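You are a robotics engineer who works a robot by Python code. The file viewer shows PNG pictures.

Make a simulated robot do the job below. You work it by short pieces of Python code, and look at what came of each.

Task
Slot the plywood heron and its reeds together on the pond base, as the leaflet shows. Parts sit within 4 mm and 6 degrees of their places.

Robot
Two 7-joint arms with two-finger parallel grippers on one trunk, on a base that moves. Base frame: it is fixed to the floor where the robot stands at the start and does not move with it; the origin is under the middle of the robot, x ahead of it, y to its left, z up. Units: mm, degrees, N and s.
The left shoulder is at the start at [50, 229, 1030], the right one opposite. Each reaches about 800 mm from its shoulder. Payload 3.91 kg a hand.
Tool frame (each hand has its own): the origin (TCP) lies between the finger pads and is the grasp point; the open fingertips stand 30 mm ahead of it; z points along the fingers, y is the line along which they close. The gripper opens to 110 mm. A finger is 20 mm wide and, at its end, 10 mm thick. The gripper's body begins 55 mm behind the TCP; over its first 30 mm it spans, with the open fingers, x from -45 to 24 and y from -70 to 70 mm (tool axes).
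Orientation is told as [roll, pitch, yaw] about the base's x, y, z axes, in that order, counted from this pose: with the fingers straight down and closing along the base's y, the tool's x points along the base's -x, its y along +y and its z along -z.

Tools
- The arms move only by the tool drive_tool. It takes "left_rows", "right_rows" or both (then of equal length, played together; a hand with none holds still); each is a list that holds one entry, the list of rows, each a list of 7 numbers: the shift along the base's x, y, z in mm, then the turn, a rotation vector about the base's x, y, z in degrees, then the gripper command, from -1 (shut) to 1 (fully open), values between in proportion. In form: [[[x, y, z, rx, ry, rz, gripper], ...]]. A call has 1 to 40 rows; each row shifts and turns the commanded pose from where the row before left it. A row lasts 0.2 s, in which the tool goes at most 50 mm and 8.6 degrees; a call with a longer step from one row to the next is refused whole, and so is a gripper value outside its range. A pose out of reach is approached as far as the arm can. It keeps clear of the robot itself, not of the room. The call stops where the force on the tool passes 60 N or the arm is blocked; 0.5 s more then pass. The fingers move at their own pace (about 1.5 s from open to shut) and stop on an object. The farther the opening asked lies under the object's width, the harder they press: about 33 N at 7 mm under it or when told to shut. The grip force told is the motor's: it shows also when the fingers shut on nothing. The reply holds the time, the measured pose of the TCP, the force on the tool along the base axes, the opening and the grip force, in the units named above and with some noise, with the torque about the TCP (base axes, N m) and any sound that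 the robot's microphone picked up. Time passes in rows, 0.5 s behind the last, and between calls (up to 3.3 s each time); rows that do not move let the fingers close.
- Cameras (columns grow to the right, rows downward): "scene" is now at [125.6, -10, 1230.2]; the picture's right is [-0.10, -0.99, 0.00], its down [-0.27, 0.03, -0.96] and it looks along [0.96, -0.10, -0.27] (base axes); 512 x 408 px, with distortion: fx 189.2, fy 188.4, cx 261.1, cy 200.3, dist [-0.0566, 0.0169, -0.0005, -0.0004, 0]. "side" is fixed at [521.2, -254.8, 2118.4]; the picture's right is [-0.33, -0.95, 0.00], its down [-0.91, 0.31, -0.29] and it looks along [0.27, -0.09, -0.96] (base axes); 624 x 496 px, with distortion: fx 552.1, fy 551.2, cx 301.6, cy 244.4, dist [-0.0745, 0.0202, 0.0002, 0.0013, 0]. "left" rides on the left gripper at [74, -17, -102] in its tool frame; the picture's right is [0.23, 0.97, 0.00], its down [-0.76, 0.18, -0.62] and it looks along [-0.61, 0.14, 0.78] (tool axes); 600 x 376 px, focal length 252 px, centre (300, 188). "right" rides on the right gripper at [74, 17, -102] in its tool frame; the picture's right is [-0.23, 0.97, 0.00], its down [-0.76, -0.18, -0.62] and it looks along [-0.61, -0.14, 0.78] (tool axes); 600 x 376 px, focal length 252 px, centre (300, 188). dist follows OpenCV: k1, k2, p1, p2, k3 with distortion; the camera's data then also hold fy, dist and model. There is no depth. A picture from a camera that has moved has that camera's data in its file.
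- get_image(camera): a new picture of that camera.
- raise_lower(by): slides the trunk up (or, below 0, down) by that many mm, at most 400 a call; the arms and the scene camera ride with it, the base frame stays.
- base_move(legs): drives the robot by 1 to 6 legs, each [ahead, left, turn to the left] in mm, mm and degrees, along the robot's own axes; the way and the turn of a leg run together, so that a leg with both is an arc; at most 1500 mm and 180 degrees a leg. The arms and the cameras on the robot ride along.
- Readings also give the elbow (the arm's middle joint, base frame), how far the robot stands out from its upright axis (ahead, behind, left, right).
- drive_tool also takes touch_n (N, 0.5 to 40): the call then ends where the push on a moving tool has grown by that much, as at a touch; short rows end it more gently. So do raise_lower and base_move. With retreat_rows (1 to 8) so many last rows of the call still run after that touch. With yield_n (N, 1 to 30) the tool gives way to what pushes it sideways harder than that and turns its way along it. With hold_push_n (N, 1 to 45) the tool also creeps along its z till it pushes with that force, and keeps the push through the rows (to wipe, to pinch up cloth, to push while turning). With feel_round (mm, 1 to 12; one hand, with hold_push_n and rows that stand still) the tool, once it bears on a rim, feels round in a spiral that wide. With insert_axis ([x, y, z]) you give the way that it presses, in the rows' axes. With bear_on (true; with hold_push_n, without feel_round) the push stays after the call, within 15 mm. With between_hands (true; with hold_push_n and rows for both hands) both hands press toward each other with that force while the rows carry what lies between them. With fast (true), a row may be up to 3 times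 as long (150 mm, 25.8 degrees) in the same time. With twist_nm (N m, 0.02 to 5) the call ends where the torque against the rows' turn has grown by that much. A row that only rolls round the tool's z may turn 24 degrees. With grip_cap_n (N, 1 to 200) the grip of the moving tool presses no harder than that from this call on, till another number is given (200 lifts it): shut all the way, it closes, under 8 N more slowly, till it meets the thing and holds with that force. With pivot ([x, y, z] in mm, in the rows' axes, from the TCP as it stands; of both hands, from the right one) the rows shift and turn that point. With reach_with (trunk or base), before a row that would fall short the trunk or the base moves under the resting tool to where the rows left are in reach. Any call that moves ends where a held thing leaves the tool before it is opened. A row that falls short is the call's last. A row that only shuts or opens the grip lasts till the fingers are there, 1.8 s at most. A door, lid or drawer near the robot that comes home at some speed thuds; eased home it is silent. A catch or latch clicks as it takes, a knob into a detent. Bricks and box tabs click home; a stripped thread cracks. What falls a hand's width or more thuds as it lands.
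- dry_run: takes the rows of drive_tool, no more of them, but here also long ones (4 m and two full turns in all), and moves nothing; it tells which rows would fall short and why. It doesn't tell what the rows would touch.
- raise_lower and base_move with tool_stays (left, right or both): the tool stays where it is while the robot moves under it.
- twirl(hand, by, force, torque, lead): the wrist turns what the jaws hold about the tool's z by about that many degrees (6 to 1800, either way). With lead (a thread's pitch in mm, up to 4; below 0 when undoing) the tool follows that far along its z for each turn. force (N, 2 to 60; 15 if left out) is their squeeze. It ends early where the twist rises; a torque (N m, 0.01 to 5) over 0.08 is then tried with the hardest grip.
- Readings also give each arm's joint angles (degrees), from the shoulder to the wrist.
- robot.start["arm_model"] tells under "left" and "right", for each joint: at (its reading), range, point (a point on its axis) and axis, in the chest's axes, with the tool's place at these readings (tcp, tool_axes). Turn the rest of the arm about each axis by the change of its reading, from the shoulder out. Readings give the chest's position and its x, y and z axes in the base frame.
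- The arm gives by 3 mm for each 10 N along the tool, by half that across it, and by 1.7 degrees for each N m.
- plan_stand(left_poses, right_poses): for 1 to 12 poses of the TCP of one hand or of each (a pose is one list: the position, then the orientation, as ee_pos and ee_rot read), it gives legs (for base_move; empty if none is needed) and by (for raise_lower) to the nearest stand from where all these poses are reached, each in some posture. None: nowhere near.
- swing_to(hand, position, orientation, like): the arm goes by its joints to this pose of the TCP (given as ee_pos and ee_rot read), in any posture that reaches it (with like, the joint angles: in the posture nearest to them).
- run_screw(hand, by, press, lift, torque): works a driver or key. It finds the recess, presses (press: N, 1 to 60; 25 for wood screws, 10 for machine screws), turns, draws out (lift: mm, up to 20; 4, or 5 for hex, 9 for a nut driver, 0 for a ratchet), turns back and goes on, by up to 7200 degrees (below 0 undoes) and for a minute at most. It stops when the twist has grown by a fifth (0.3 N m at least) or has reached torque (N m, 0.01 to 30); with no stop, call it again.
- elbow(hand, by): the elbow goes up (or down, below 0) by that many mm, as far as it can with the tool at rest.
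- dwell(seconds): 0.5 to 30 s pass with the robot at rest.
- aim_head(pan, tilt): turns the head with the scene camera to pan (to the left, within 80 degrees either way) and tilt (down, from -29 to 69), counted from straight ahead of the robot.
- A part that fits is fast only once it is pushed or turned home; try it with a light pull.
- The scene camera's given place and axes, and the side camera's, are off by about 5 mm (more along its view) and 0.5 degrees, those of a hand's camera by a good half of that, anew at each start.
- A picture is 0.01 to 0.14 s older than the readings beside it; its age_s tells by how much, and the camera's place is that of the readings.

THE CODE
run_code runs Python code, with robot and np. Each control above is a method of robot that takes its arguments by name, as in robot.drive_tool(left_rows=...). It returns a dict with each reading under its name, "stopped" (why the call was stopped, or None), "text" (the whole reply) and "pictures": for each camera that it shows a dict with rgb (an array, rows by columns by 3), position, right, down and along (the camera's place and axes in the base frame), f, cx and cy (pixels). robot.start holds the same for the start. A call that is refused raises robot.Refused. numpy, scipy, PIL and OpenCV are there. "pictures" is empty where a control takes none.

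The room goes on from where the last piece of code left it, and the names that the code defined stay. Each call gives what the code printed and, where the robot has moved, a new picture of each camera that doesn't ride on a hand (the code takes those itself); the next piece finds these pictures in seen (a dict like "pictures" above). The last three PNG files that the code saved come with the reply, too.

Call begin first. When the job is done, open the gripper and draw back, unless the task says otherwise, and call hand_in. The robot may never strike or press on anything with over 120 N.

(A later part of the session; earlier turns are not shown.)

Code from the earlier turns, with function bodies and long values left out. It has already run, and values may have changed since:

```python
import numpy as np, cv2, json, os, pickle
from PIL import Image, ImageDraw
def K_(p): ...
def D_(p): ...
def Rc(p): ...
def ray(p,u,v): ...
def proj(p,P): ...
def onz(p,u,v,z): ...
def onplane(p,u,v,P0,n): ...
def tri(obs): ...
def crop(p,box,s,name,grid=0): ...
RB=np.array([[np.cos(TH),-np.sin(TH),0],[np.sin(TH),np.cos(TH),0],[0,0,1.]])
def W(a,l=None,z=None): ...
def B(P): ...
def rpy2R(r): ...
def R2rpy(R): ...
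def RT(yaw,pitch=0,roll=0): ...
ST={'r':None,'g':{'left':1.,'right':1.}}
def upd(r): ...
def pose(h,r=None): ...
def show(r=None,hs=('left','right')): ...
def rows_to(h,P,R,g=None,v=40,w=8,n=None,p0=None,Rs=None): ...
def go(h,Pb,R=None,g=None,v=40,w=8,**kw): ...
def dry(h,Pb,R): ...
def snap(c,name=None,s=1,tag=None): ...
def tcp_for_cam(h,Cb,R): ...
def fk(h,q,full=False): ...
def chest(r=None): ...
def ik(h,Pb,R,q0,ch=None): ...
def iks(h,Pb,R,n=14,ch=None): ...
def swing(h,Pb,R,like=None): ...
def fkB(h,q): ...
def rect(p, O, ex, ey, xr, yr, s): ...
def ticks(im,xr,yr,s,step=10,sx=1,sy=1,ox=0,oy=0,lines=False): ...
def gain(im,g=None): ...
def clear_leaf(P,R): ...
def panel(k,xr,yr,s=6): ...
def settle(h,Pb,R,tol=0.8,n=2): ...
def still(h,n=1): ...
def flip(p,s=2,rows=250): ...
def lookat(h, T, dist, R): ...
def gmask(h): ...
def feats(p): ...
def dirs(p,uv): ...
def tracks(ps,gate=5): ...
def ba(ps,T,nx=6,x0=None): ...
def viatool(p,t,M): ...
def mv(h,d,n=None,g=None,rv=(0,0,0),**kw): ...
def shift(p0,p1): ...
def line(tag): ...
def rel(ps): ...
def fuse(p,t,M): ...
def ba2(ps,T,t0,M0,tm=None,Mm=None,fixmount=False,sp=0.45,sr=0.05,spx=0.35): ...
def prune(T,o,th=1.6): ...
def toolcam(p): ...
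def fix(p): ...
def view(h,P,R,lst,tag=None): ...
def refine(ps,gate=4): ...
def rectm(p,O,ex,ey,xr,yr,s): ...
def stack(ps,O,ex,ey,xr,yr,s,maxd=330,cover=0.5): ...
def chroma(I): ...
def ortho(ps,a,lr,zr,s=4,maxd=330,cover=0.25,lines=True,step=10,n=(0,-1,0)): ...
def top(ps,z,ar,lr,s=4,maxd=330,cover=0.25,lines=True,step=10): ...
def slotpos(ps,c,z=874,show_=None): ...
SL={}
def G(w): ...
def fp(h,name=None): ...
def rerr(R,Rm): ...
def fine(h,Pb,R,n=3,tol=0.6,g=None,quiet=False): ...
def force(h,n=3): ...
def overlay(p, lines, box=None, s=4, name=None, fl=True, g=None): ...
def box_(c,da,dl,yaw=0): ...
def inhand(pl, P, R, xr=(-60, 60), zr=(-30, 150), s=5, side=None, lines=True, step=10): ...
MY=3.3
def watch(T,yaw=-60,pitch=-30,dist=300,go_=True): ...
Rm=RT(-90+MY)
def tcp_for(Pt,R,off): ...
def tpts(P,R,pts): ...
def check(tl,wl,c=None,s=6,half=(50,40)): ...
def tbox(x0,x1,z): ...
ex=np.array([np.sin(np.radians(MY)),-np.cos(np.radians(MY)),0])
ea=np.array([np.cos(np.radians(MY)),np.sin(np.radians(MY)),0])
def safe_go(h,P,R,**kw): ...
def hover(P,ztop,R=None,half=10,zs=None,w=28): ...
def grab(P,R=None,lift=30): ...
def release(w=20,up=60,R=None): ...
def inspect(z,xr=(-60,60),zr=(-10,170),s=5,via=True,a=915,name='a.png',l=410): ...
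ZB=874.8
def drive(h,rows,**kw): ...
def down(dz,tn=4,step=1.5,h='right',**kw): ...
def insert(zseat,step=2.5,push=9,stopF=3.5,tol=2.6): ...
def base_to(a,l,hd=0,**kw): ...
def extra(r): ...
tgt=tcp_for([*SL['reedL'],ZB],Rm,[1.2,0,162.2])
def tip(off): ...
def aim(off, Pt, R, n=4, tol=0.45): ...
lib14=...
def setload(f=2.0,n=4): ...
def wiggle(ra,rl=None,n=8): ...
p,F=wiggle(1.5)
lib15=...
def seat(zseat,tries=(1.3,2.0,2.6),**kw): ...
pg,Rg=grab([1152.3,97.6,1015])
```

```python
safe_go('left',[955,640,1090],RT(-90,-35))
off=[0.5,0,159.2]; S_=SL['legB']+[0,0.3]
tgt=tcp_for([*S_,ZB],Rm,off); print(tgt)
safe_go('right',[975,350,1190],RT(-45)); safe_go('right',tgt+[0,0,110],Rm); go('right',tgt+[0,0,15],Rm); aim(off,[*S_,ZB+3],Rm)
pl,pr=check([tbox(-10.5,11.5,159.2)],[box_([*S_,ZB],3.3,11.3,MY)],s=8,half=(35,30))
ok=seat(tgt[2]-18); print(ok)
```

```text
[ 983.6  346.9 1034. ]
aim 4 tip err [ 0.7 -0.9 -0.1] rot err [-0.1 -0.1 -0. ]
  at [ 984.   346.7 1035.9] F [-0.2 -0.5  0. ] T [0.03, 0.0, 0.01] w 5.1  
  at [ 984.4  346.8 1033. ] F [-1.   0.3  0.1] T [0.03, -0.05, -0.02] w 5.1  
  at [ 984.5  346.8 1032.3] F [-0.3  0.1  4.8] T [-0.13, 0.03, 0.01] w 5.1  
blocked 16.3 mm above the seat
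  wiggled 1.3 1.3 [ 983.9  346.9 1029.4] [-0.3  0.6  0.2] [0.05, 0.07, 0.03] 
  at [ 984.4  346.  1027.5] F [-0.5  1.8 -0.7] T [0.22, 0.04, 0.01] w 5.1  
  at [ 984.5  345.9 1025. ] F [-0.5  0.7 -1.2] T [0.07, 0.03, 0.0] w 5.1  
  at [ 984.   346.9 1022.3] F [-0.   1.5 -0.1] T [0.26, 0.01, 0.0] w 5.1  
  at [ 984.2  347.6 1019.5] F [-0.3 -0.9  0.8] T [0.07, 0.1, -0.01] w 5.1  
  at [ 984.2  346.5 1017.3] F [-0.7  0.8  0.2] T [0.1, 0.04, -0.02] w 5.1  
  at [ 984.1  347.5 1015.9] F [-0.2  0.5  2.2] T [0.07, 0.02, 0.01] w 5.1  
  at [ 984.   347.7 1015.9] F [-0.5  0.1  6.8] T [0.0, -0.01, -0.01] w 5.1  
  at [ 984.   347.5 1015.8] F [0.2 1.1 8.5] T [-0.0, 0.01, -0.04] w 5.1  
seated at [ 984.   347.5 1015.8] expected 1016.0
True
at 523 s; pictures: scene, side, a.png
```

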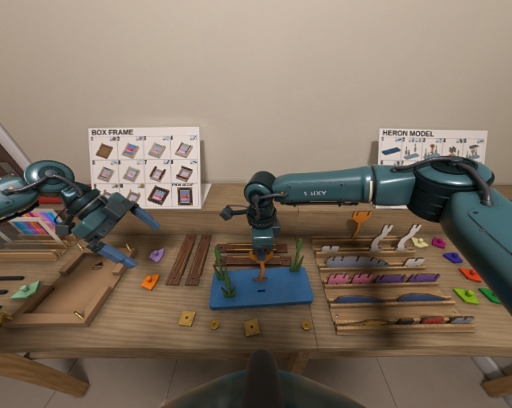

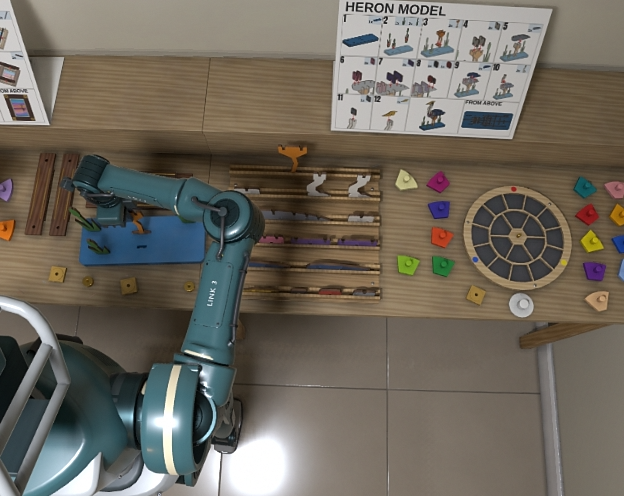

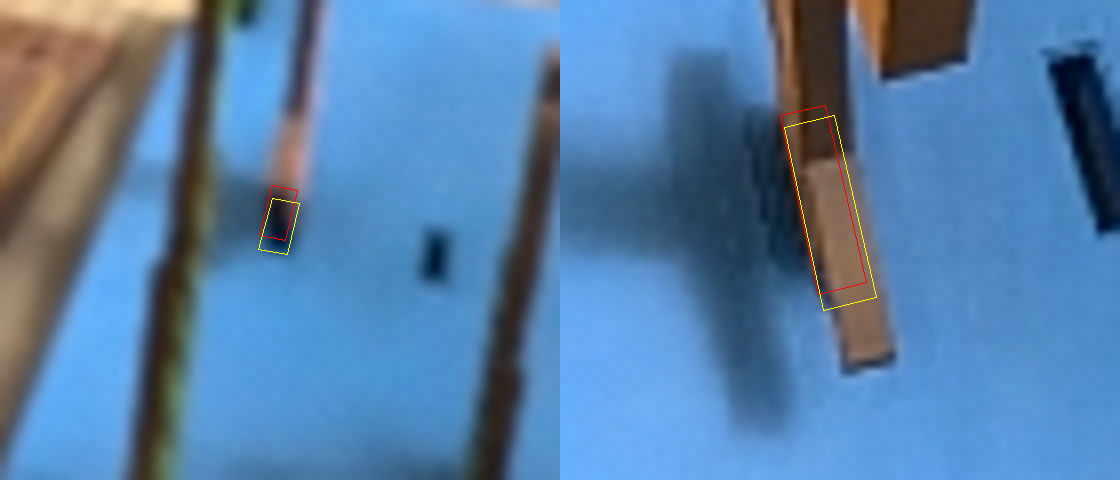

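```python
release()
safe_go('right',[970,300,1130],RT(-90)); safe_go('right',[1050,60,1130],RT(-90))
print(ik('right',[1152.3,-8.9,1015],RT(-90),np.array(ST['r']['right_joint angles'])))
hover([1152.3,-8.9,1015],1013,half=15,zs=1070); show()
pg,Rg=grab([1152.3,-8.9,1015]); print(R2rpy(RB.T@Rg))
safe_go('right',[1146,-5,1100],RT(-90)); safe_go('right',[1060,40,1160],RT(-90)); safe_go('right',[1000,90,1200],RT(-90))
inspect(1200); show()
```

```text
release at [ 983.   346.6 1015.2] [0.3 1.4 2.5]
[] [ 982.6  347.5 1074.9]
(array([ 88.3,  30.2, -95.8,  36.1, -85.5,  84.9, -84.4]), np.float64(0.0013840528611088734), np.float64(30.142648485283175), array([ 852.9,  -18.2, 1230.4]))
short by 3.7 []
short by 3.2 []
fine 2 err [ 1.8 -1.5  1.8] [0.1 0.3 0.1]
left B [ 955.9  638.6 1090.1] rpy [  0.3 -35.1 -90.3] F [-0.5 -0.2 -0.3] w 109.9 0.1 q [ 80  74 -77 102 -61  78 115] elb [ 683.1  872.9 1229. ]
right B [1153.2  -10.6 1054.6] rpy [ -0.2   0.1 -89.8] F [ 0.2  0.2 -0.2] w 28.2 0.0 q [  94   30 -101   35  -80   88  -85] elb [ 852.1  -18.2 1255.4]
t 537.3 robot [525.9 350.7] -0.2 chest z 1240.8 out [685.0, 295.0, 584.0, 427.0] stopped None
fine 1 err [ 0.5 -1.2  0.9] [ 0.1 -0.2  0.1]
gripped at [1152.3  -10.1 1015.5] F [-0.2 -0.6 -0.5] w 5.4
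lifted [1152.6   -9.5 1046.4] [ 0.2 -0.6  0.2] []
[  0.    0.1 -90. ]
short by 5.4 []
short by 3.8 []
left B [ 913.7  517.  1146.8] rpy [ -0.2 -50.  -89.9] F [-0.4 -0.  -1.3] w 109.9 0.0 q [ 81  71 -73 118 -53  63 130] elb [ 695.7  863.7 1226.5]
right B [ 914.2  411.5 1198.9] rpy [ 0.1 -0.4 -0.4] F [1.  0.1 0. ] w 5.4 33.3 q [110   4 -86  87 -70  96 -95] elb [ 867.7  117.6 1347.2]
t 553.2 robot [525.9 350.7] -0.2 chest z 1240.1 out [457.0, 295.0, 581.0, 295.0] stopped None
at 553 s; pictures: scene, side, b.png, a.png
```

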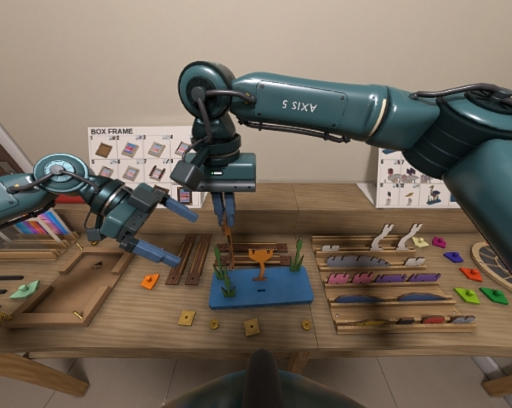

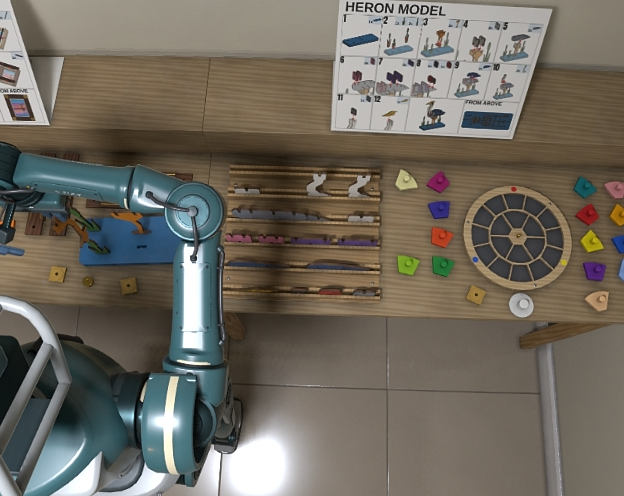

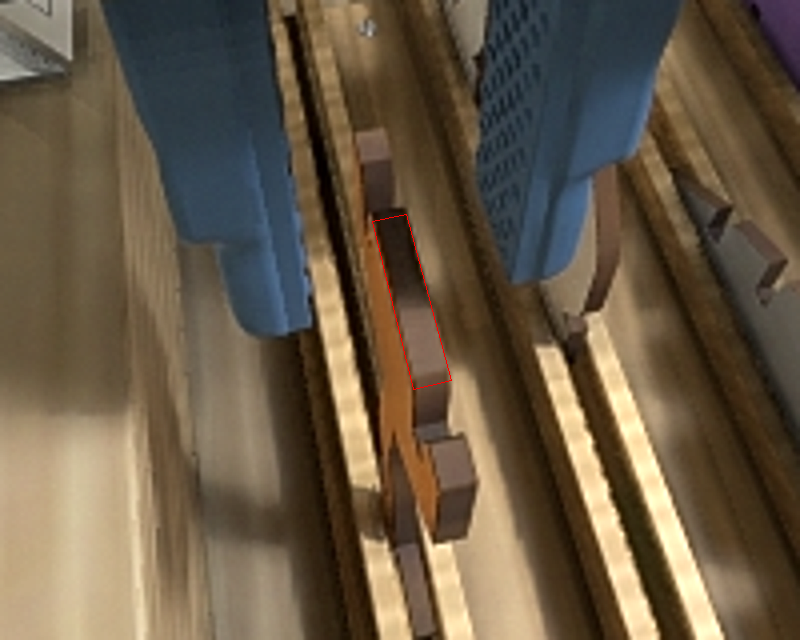

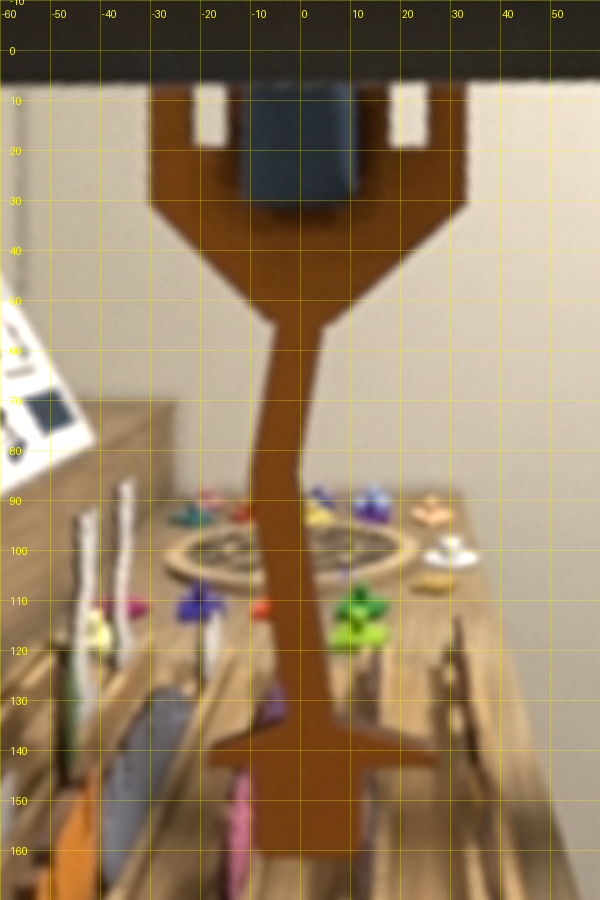

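```python
safe_go('left',[955,640,1090],RT(-90,-35))
off=[1.1,0,159.1]; S_=SL['legF']+[0,0.5]
tgt=tcp_for([*S_,ZB],Rm,off); print(tgt)
safe_go('right',[930,350,1200],RT(-45)); safe_go('right',tgt+[0,0,160],Rm); go('right',tgt+[0,0,15],Rm); aim(off,[*S_,ZB+3],Rm)
pl,pr=check([tbox(-9.9,12.1,159.1)],[box_([*S_,ZB],3.3,11.3,MY)],s=8,half=(35,30))
ok=seat(tgt[2]-18); print(ok)
```

```text
short by 3.9 []
[ 947.6  344.5 1033.9]
short by 4.0 []
aim 4 tip err [-0.2  0.1 -0.9] rot err [-0.  -0.   0.4]
  at [ 947.2  344.6 1034.6] F [-0.4 -0.1 -0.8] T [0.01, -0.02, 0.0] w 5.4  
  at [ 947.   345.3 1034. ] F [-0.2 -0.2  4.9] T [-0.02, 0.05, -0.01] w 5.4  
blocked 18.1 mm above the seat
  wiggled 1.3 1.3 [ 946.9  345.5 1033.6] [0.1 0.1 0.6] [-0.04, -0.0, -0.01] 
  at [ 946.9  345.5 1033.6] F [-0.9  1.5  1.1] T [0.02, -0.05, 0.0] w 5.4 TOUCH 
blocked 17.7 mm above the seat
  wiggled 2.0 2.0 [ 946.8  343.8 1033.3] [-0.7 -0.1  3. ] [0.02, 0.05, 0.0] 
  at [ 946.7  344.  1033.3] F [-0.1 -1.1  5.9] T [-0.08, 0.01, 0.01] w 5.4  
blocked 17.4 mm above the seat
  wiggled 2.6 2.6 [ 946.6  344.3 1033.7] [ 0.6 -0.3  2.7] [-0.06, -0.0, -0.02] 
  at [ 946.5  344.1 1033.7] F [-0.1 -0.9  7.6] T [-0.05, -0.02, 0.0] w 5.4  
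blocked 17.8 mm above the seat
False
at 592 s; pictures: scene, side, a.png
```

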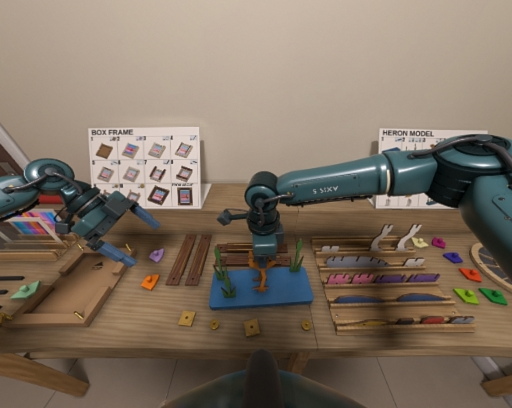

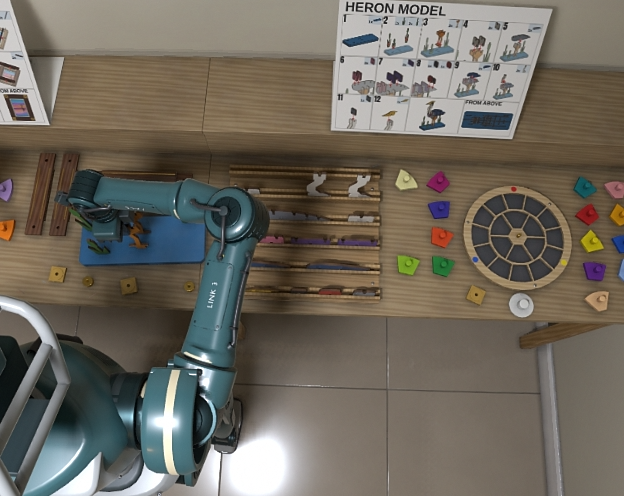

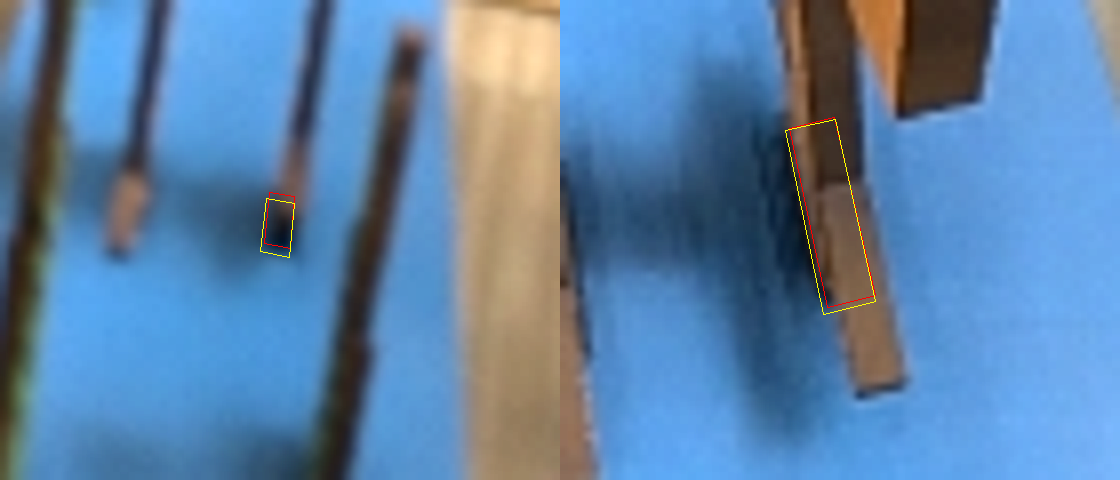

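```python
mv('right',[0,0,6],n=3)
S_=SL['legF']+[0.6,0.5]
aim(off,[*S_,ZB+2],Rm)
pl,pr=check([tbox(-9.9,12.1,159.1)],[box_([*S_,ZB],3.3,11.3,MY)],s=8,half=(35,30))
ok=seat(tgt[2]-18,tries=(1.5,)); print(ok)
```

```text
aim 1 tip err [ 0.  -0.1 -0.7] rot err [ 0.1 -0.   0.3]
  at [ 948.8  343.6 1034.1] F [-0.1 -1.2 -0.4] T [0.04, 0.03, 0.01] w 5.4  
  at [ 949.7  343.8 1033.1] F [ 0.4 -0.   3.7] T [-0.03, 0.02, -0.04] w 5.4  
blocked 17.2 mm above the seat
  wiggled 1.5 1.5 [ 950.1  344.1 1033.6] [0.2 0.8 2. ] [0.03, -0.03, -0.03] 
  at [ 950.1  344.3 1033.6] F [0.3 0.1 7.5] T [-0.0, -0.02, -0.03] w 5.4  
blocked 17.7 mm above the seat
False
at 605 s; pictures: scene, side, a.png
```

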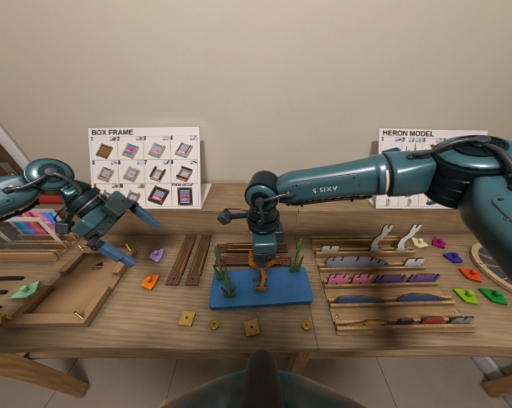

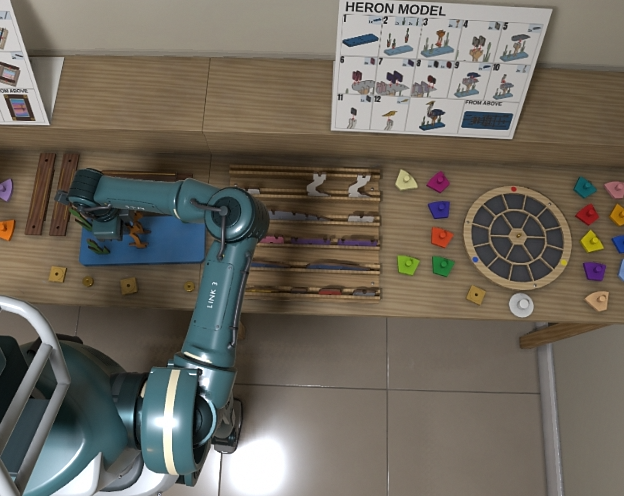

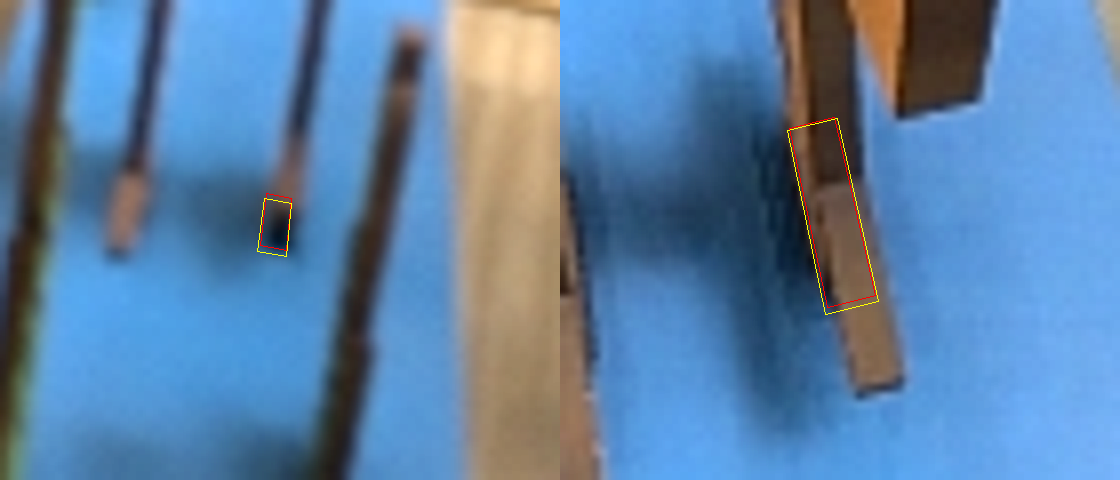

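```python
def slide(d,n,step=0.6,load=2.0):
    F=setload(load); z0=fp('right')[0][2]; d=np.array([*d,0.]); d/=np.linalg.norm(d)
    for i in range(n):
        mv('right',d*step); F,Tq=force('right',3); t,_=tip(off); print('   slide',t,F)
        if t[2]<z0-off[2]-1.0 or F@d<-2.5: return True
        if F[2]<0.8:
            mv('right',[0,0,-0.9]); F,Tq=force('right',3); t,_=tip(off); print('   lower',t,F)
            if t[2]<z0-off[2]-1.0: return True
    return False
print(tip(off)[0]); print(slide([-1,0],8))
```

```text
[950.2 345.6 874.5]
   slide [949.  345.  874.6] [ 0.1 -0.1  3.4]
   slide [948.4 345.5 874.5] [ 0.3 -0.1  2.5]
   slide [948.3 345.5 874.5] [ 0.7 -0.1  2.4]
   slide [947.3 345.1 874.6] [ 0.7 -0.5  3.6]
   slide [946.9 345.9 873.7] [ 1.6  0.1 -0.3]
   lower [946.4 344.6 874. ] [ 1.5 -0.5  1. ]
   slide [946.5 345.7 872.6] [ 1.4 -0.4 -0.2]
True
at 620 s; pictures: scene, side
```

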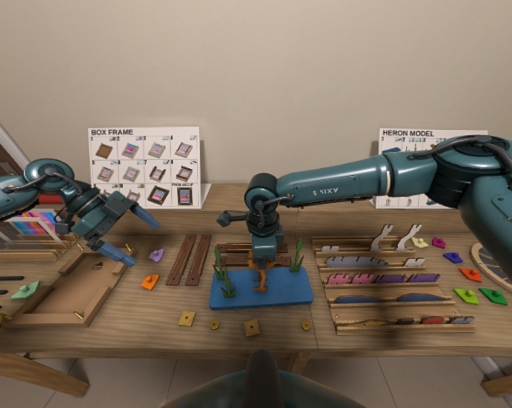

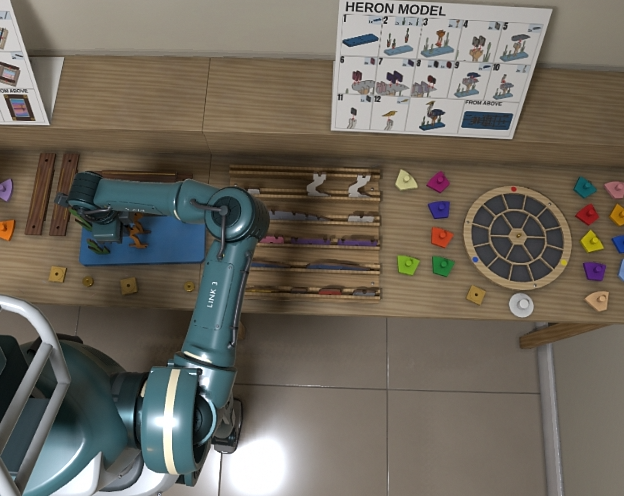

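```python
mv('right',[0.9,0,0])
ok=seat(tgt[2]-18,tries=(1.2,)); print(ok,tip(off)[0])
```

```text
at [ 944.9  343.2 1029.1] F [ 1.8  1.9 -0.4] T [0.09, -0.23, -0.02] w 5.4  
  at [ 945.5  343.8 1027.6] F [2.  1.  0.3] T [0.04, -0.25, -0.03] w 5.4  
  at [ 946.3  345.2 1024.5] F [ 0.2 -0.5 -0.2] T [-0.11, -0.11, -0.03] w 5.4  
  at [ 946.8  344.9 1022.7] F [ 0.6 -0.4  0.2] T [-0.0, -0.16, -0.01] w 5.4  
  at [ 946.2  344.9 1020.2] F [ 1.9 -0.3  0.5] T [0.01, -0.11, -0.01] w 5.4  
  at [ 946.7  344.5 1016.8] F [0.1 1.  0.4] T [0.0, -0.06, -0.05] w 5.4  
  at [ 946.   344.5 1017.2] F [ 0.8 -0.1  2.6] T [-0.02, -0.11, -0.03] w 5.4  
  at [ 946.6  344.6 1017.3] F [ 0.9 -1.   7.4] T [0.02, -0.05, -0.03] w 5.4  
  at [ 946.7  344.6 1017.3] F [ 0.2 -0.7  9.3] T [-0.04, -0.04, -0.03] w 5.4  
seated at [ 946.7  344.6 1017.3] expected 1015.9
True [947.  345.9 858.2]
at 638 s; pictures: scene, side
```

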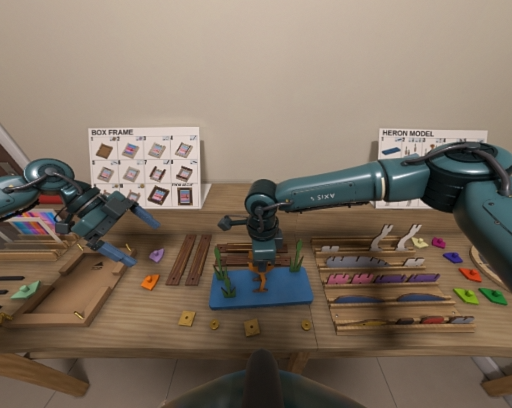

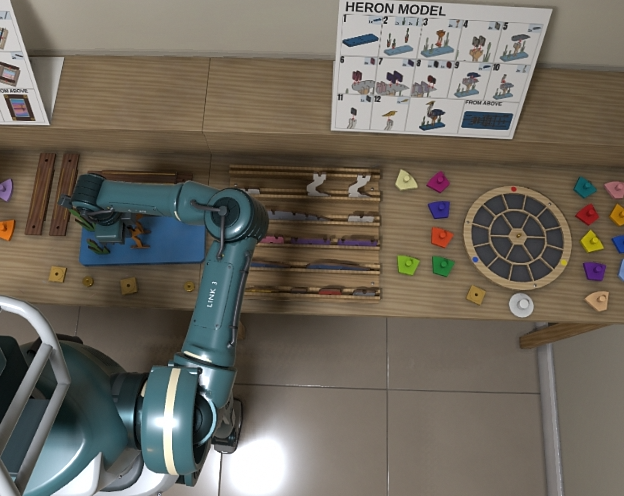

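```python
release(w=16,up=70)
sv=[]
mv('right',[0,0,0],g=1)
safe_go('left',[930,680,1120],RT(-90,-35))
for P,R in [([965,360,1085],RT(-87,5)),([975,330,1080],RT(-60,0)),([950,330,1080],RT(-25,-5)),([915,345,1075],RT(3,-12)),([895,320,1060],RT(3,-25)),([895,375,1060],RT(3,-25)),([940,345,1085],RT(3,0))]:
    view('right',P,R,sv)
show()
SV=[fix(p) for p in sv]
MO=np.array([965.6,346.4,ZB])
el=-ex
def M2B(a,l,z): return np.array([MO[0],MO[1],0])+ea*a+el*l+np.array([0,0,z])
def B2M(P): d=np.array(P)-[MO[0],MO[1],0]; return np.array([d@ea,d@el,d[2]])
def mface(ps,am,lr,zr,s=6,cover=0.5,each=False,step=5,g=None):
    # true view from the front of the plane a=am (model frame)
    xr=(0,lr[1]-lr[0]);yr=(0,zr[1]-zr[0]); I=stack(ps,M2B(am,lr[1],zr[1]),-el,[0,0,-1],xr,yr,s,450,cover)
    f=lambda im:np.array(ticks(gain(np.nan_to_num(im).astype(np.uint8),g),xr,yr,s,step,-1,-1,lr[1],zr[1],True))
    return [f(i) for i in I] if each else f(np.nanmedian(I,0))
def mtop(ps,z,ar,lr,s=6,cover=0.5,each=False,step=5,g=None):
    xr=(0,lr[1]-lr[0]);yr=(0,ar[1]-ar[0]); I=stack(ps,M2B(ar[1],lr[1],z),-el,-ea,xr,yr,s,450,cover)
    f=lambda im:np.array(ticks(gain(np.nan_to_num(im).astype(np.uint8),g),xr,yr,s,step,-1,-1,lr[1],ar[1],True))
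    return [f(i) for i in I] if each else f(np.nanmedian(I,0))
def mside(ps,lm,ar,zr,s=6,cover=0.5,each=False,step=5,g=None):
    # true view from the left of the plane l=lm; picture right = toward the robot
    xr=(0,ar[1]-ar[0]);yr=(0,zr[1]-zr[0]); I=stack(ps,M2B(ar[1],lm,zr[1]),-ea,[0,0,-1],xr,yr,s,450,cover)
    f=lambda im:np.array(ticks(gain(np.nan_to_num(im).astype(np.uint8),g),xr,yr,s,step,-1,-1,ar[1],zr[1],True))
    return [f(i) for i in I] if each else f(np.nanmedian(I,0))
def grid(ims,n):
    ims=list(ims)+[ims[0]*0]*(-len(ims)%n); return Image.fromarray(np.vstack([np.hstack(ims[i:i+n]) for i in range(0,len(ims),n)]))
grid(mtop(SV,1013.4,(-30,30),(-40,40),5,each=True),3).save('a.png')
Image.fromarray(mface(SV[3:6],-21,(-60,60),(865,1025),6,cover=0.3,step=10)).save('b.png')
```

```text
release at [ 946.5  344.5 1017.3] [ 1.  -0.6  2.6]
[] [ 946.   344.8 1086.5]
short by 3.7 []
short by 4.2 []
short by 4.1 []
left B [ 928.7  680.5 1119.7] rpy [  0.1 -35.  -90. ] F [ 0.1 -1.3  0. ] w 109.9 0.0 q [ 81  81 -74 103 -57  83 112] elb [ 644.6  882.  1238.4]
right B [ 941.3  346.9 1084.4] rpy [0.3 0.4 3. ] F [-0.2  1.2 -0.2] w 110.3 0.0 q [ 102   16  -98   98  -78   83 -103] elb [ 874.9   54.9 1304.9]
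t 656.7 robot [525.9 350.7] -0.2 chest z 1244.8 out [472.0, 295.0, 591.0, 350.0] stopped None
at 657 s; pictures: scene, side, a.png, b.png
```

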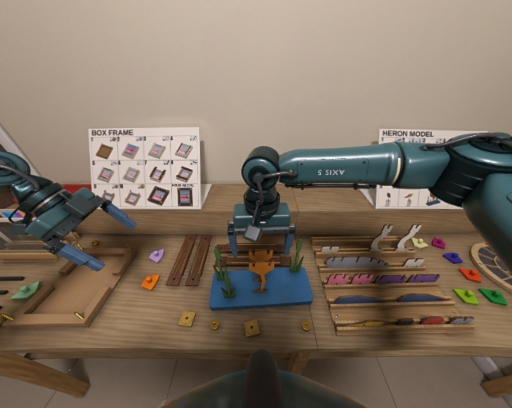

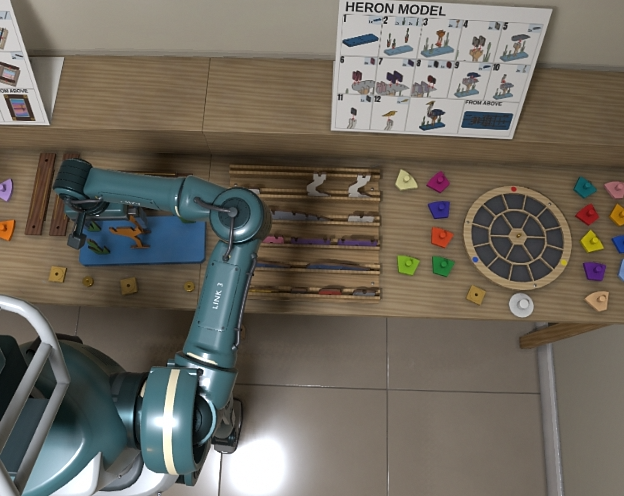

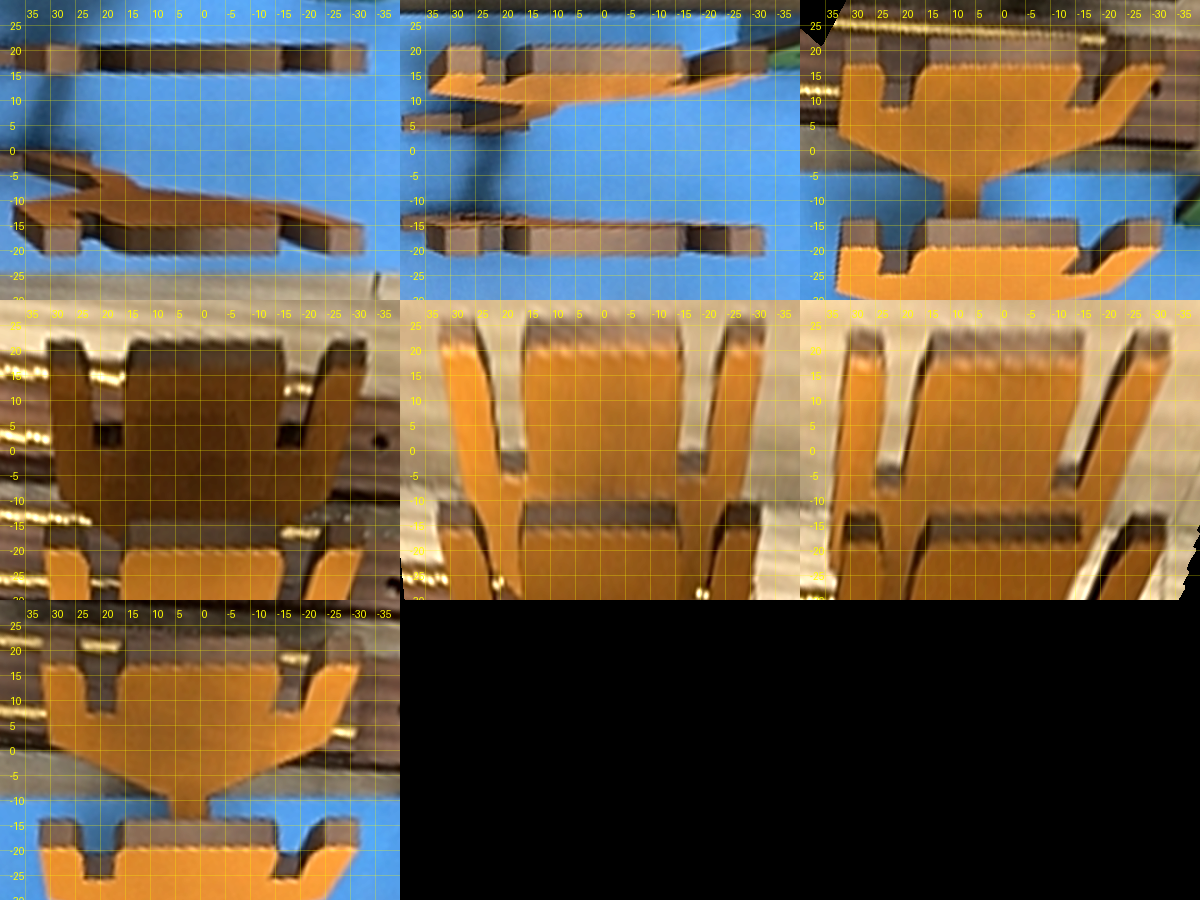

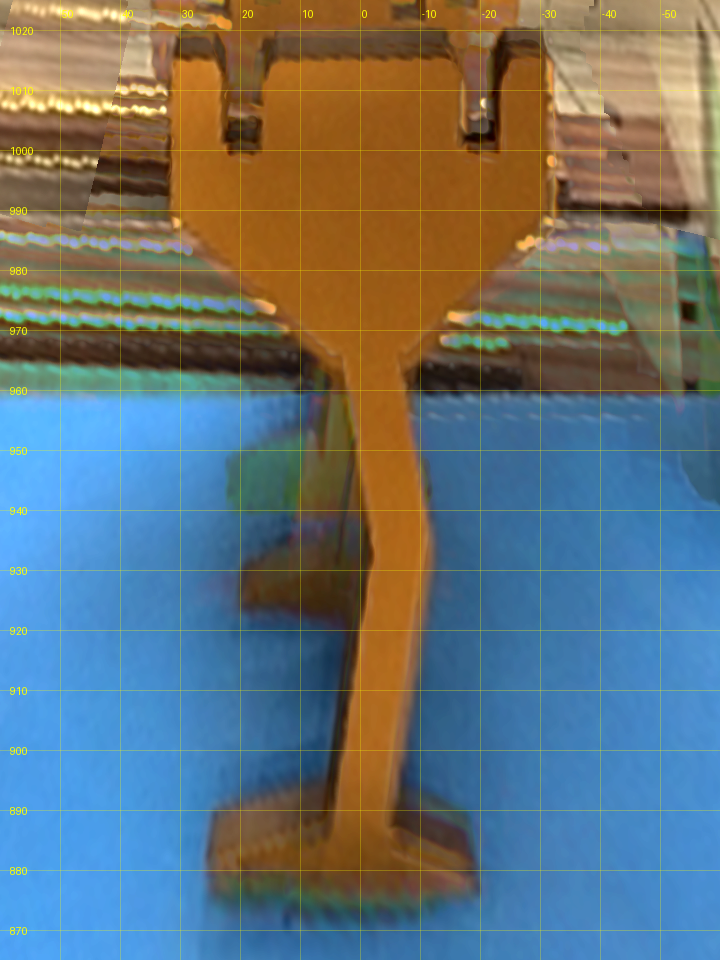

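```python
safe_go('right',[960,250,1130],RT(-45)); safe_go('right',[1060,100,1100],RT(-90))
hover([1092.5,101.2,917],907.5,half=30,zs=1020); show(hs=['right'])
pg,Rg=grab([1092.5,101.2,917]); print(R2rpy(RB.T@Rg))
safe_go('right',[1085,100,1130],RT(-90))
inspect(1140,zr=(-10,80),xr=(-50,50),s=9); show()
```

```text
short by 3.7 []
fine 2 err [ 0.9 -0.6  0.5] [-0.3 -0.1  0. ]
right B [1092.7  100.   948.4] rpy [  0.1  -0.3 -89.9] F [-0.7 -0.5  0.2] w 27.6 0.1 q [  90   34 -111   68  -82   70  -57] elb [ 840.8  -35.8 1237.1]
t 664.8 robot [525.9 350.7] -0.2 chest z 1242.9 out [624.0, 295.0, 591.0, 455.0] stopped None
fine 1 err [ 0.2 -0.2  0.4] [ 0.2 -0.1  0.1]
gripped at [1091.8  102.   917.4] F [-3.4 -0.   0.3] w 5.4
 eased [-0.6  0.2  0.1]
lifted [1091.8  101.3  948.5] [0.5 0.1 0. ] []
[ -0.1   0.1 -90.1]
left B [ 916.8  514.1 1150.3] rpy [ -0.1 -50.2 -89.8] F [-0.5  0.1  0.1] w 109.9 0.0 q [ 78  70 -70 117 -54  64 131] elb [ 700.7  864.  1221.1]
right B [ 914.6  408.3 1137.8] rpy [0.2 0.2 0.4] F [-0.6  0.4  0.3] w 5.4 33.0 q [107   6 -93  92 -73  88 -95] elb [ 870.3  111.8 1332.4]
t 681.6 robot [525.9 350.7] -0.2 chest z 1240.8 out [462.0, 295.0, 580.0, 295.0] stopped None
at 682 s; pictures: scene, side, b.png, a.png
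```

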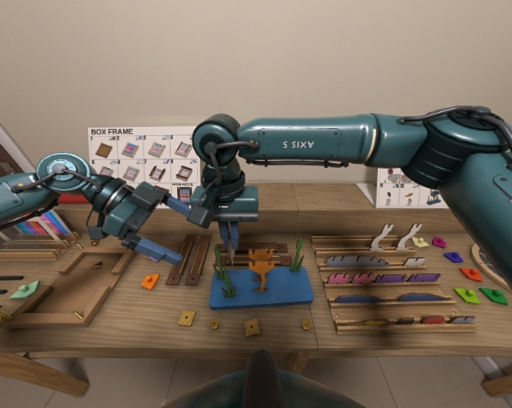

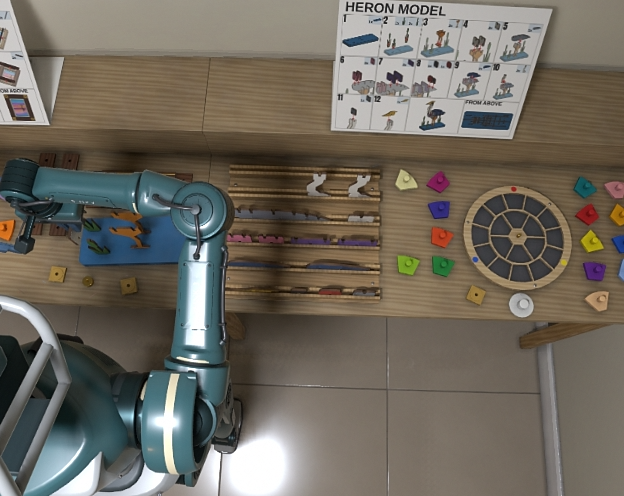

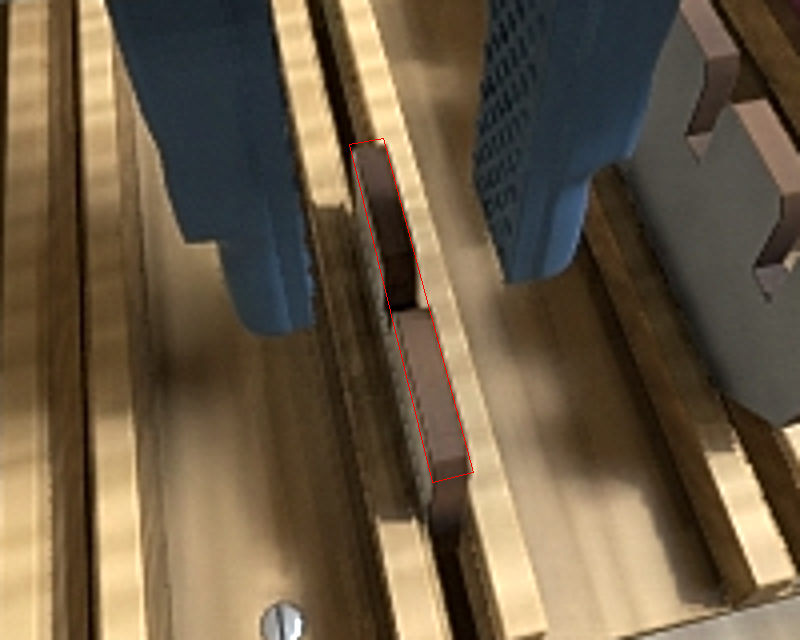

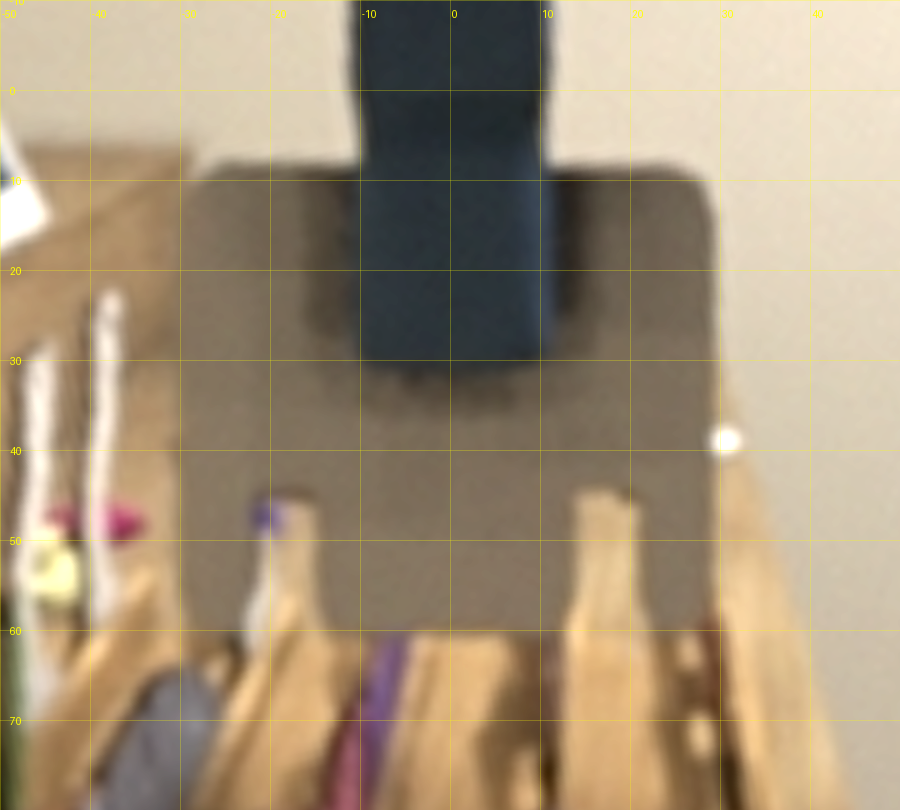

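```python
Rc0=RT(MY)
def mbox(a,l,z,da,dl): return [M2B(a+i*da,l+j*dl,z) for i,j in((1,1),(1,-1),(-1,-1),(-1,1),(1,1))]
safe_go('left',[962,555,1095],RT(-87,-45))
off=[-0.7,0,61.0]; Pt=M2B(0.2,19.7,1015.2)
safe_go('right',tcp_for(Pt,Rc0,off)+[0,0,40],Rc0); go('right',tcp_for(Pt,Rc0,off)+[0,0,10],Rc0); aim(off,Pt+[0,0,3],Rc0)
def tslot(x,z0,z1,y=3): return [(x-3.2,y,z0),(x-3.2,y,z1),(x+3.2,y,z1),(x+3.2,y,z0)]
pl,pr=check([tslot(-18.7,61,45),tslot(17.3,61,45),tbox(-30.7,29.3,61)],[mbox(18.2,19.7,1015.2,3,3.2),mbox(-17.8,19.7,1015.2,3,3.2)],c=Pt,s=6,half=(50,45)); show()
```

```text
short by 4.4 []
aim 4 tip err [-0.6 -0.4 -0.6] rot err [-0.   0.2  0.2]
left B [ 962.2  556.6 1094.2] rpy [  0.  -45.  -87.2] F [-0.9  0.3 -0.4] w 109.9 0.0 q [ 74  68 -73 107 -59  66 124] elb [ 707.9  858.6 1210.1]
right B [ 963.8  364.9 1078.5] rpy [-0.   0.2  3.5] F [-0.4  0.2  0.1] w 5.4 32.8 q [ 100   11  -98   90  -80   85 -106] elb [ 879.    78.3 1292.8]
t 687.6 robot [525.9 350.7] -0.2 chest z 1240.8 out [506.0, 295.0, 575.0, 327.0] stopped None
at 688 s; pictures: scene, side, a.png
```

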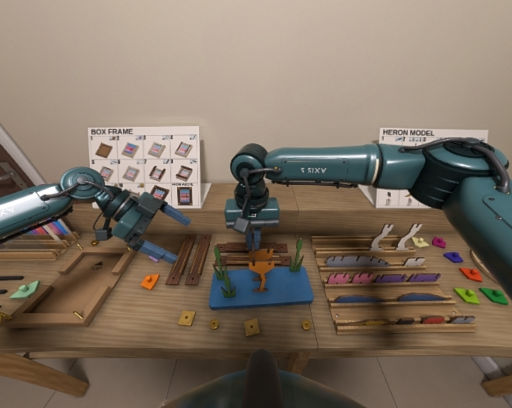

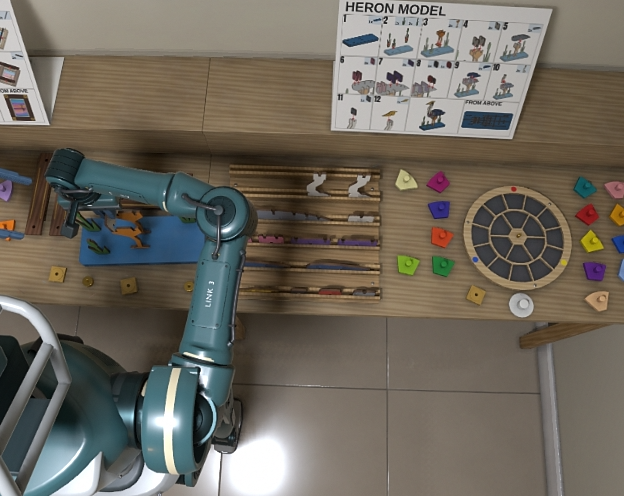

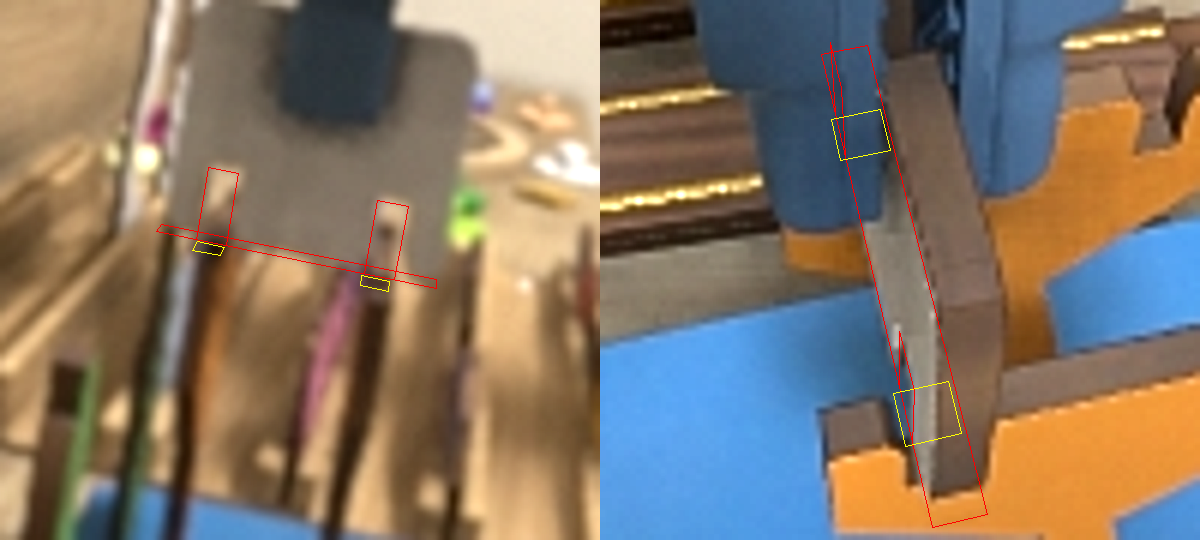

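```python
mv('right',[0.3,0.6,0])
ok=insert(1044.5,step=3); print(ok,B2M(tip(off)[0]))
pl,pr=check([tbox(-30.7,29.3,61)],[mbox(18.2,19.7,1015.2,3,3.2),mbox(-17.8,19.7,1015.2,3,3.2)],c=Pt,s=6,half=(50,45))
```

```text
at [ 964.6  365.9 1075. ] F [ 0.7 -0.1 -0.2] T [-0.02, 0.02, -0.01] w 5.4  
  at [ 964.   365.8 1072.2] F [-0.   0.4 -0.5] T [-0.01, -0.0, -0.02] w 5.4  
  at [ 964.8  365.7 1069.4] F [-0.7 -0.2  0.2] T [0.0, 0.0, 0.01] w 5.4  
  at [ 964.5  364.8 1066.7] F [ 0.7 -0.2 -0.2] T [0.01, 0.0, -0.01] w 5.4  
  at [ 965.4  365.7 1063.4] F [-0.2 -0.2  0. ] T [-0.01, -0.01, -0.01] w 5.4  
  at [ 964.7  365.8 1060. ] F [ 1.3  0.4 -0.1] T [0.0, 0.0, -0.01] w 5.4  
  at [ 964.4  365.6 1057.6] F [-0.1 -0.3  0.9] T [-0.01, 0.01, -0.01] w 5.4  
  at [ 964.7  364.9 1053.2] F [ 0.2  0.2 -0.3] T [-0.0, 0.01, -0.03] w 5.4  
  at [ 965.5  365.7 1051. ] F [ 0.3  0.3 -0.4] T [0.0, -0.01, 0.02] w 5.4  
  at [ 965.1  366.2 1048.5] F [ 0.  -0.1 -0.4] T [-0.0, 0.03, 0.01] w 5.4  
  at [ 964.3  364.6 1044.5] F [-0.4 -0.4  0.4] T [-0.01, 0.01, -0.03] w 5.4  
  at [ 964.   365.7 1044. ] F [-0.5  0.4  4.4] T [0.01, -0.01, -0.03] w 5.4  
  at [ 965.1  366.  1043.4] F [-0.1  0.3  7.5] T [0.01, 0.1, -0.01] w 5.4  
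  at [ 964.9  366.3 1043.3] F [-0.5 -0.5 10.5] T [0.01, 0.05, -0.02] w 5.4  
seated at [ 964.9  366.3 1043.3] expected 1044.5
True [  1.   20.  982.3]
at 713 s; pictures: scene, side, a.png
```

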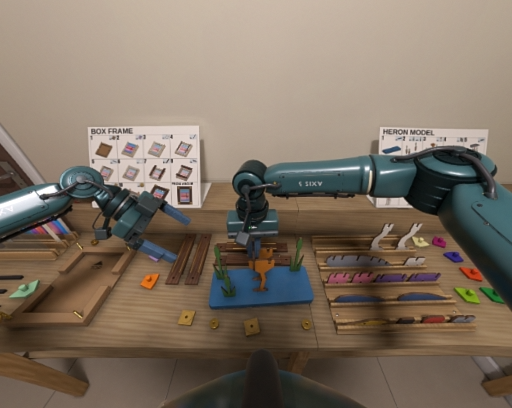

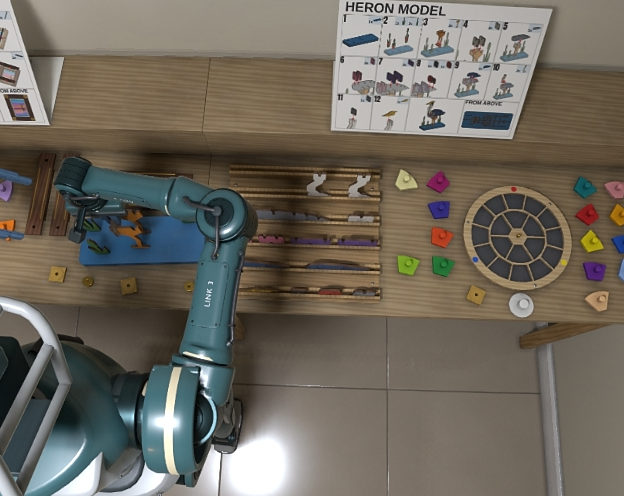

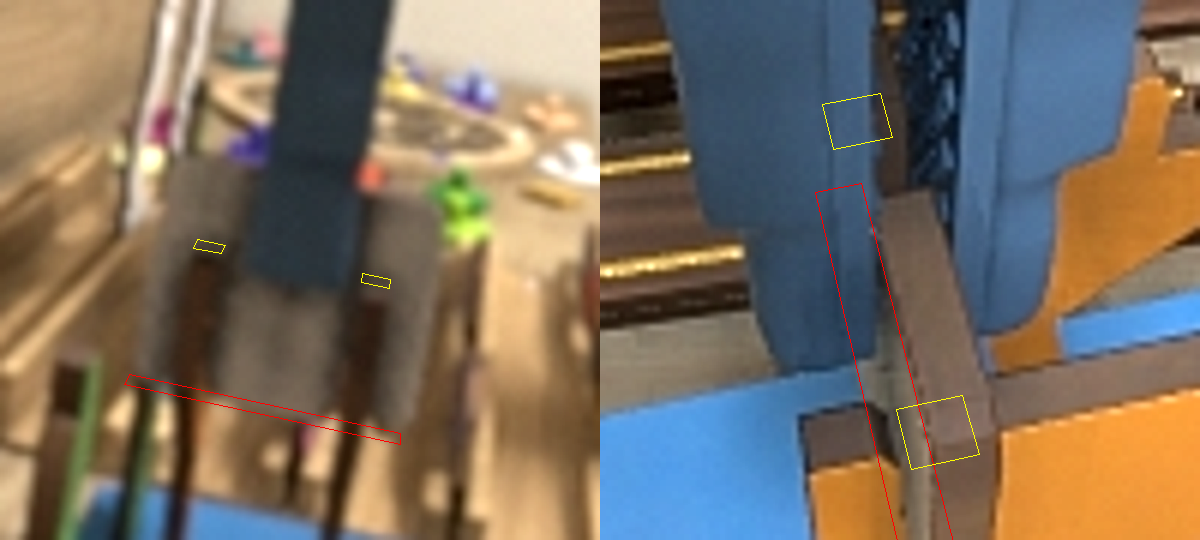

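```python
release(w=16,up=60)
safe_go('left',[930,560,1200],RT(-90,-55))
safe_go('right',[930,330,1140],RT(0),g=G(22)); still('right')
pl=fix(snap('left')); pr,Rr=fp('right'); Rb=RB.T@Rr
im1=np.array(ticks(gain(rect(pl,pr+Rb[:,1]*40,Rb[:,0],Rb[:,2],(-80,130),(-190,40),2.8)),(-80,130),(-190,40),2.8,20,lines=True))
safe_go('right',[930,290,1140],RT(-90)); still('right')
pl=fix(snap('left')); pr,Rr=fp('right'); Rb=RB.T@Rr
im2=np.array(ticks(gain(rect(pl,pr+Rb[:,0]*20,Rb[:,1],Rb[:,2],(-105,105),(-190,40),2.8)),(-105,105),(-190,40),2.8,20,lines=True))
Image.fromarray(np.hstack([im1,im2])).save('a.png')
```

```text
release at [ 965.2  365.4 1044.5] [-0.4  0.1  0.8]
[] [ 963.8  366.2 1103.6]
at 725 s; pictures: scene, side, a.png
```

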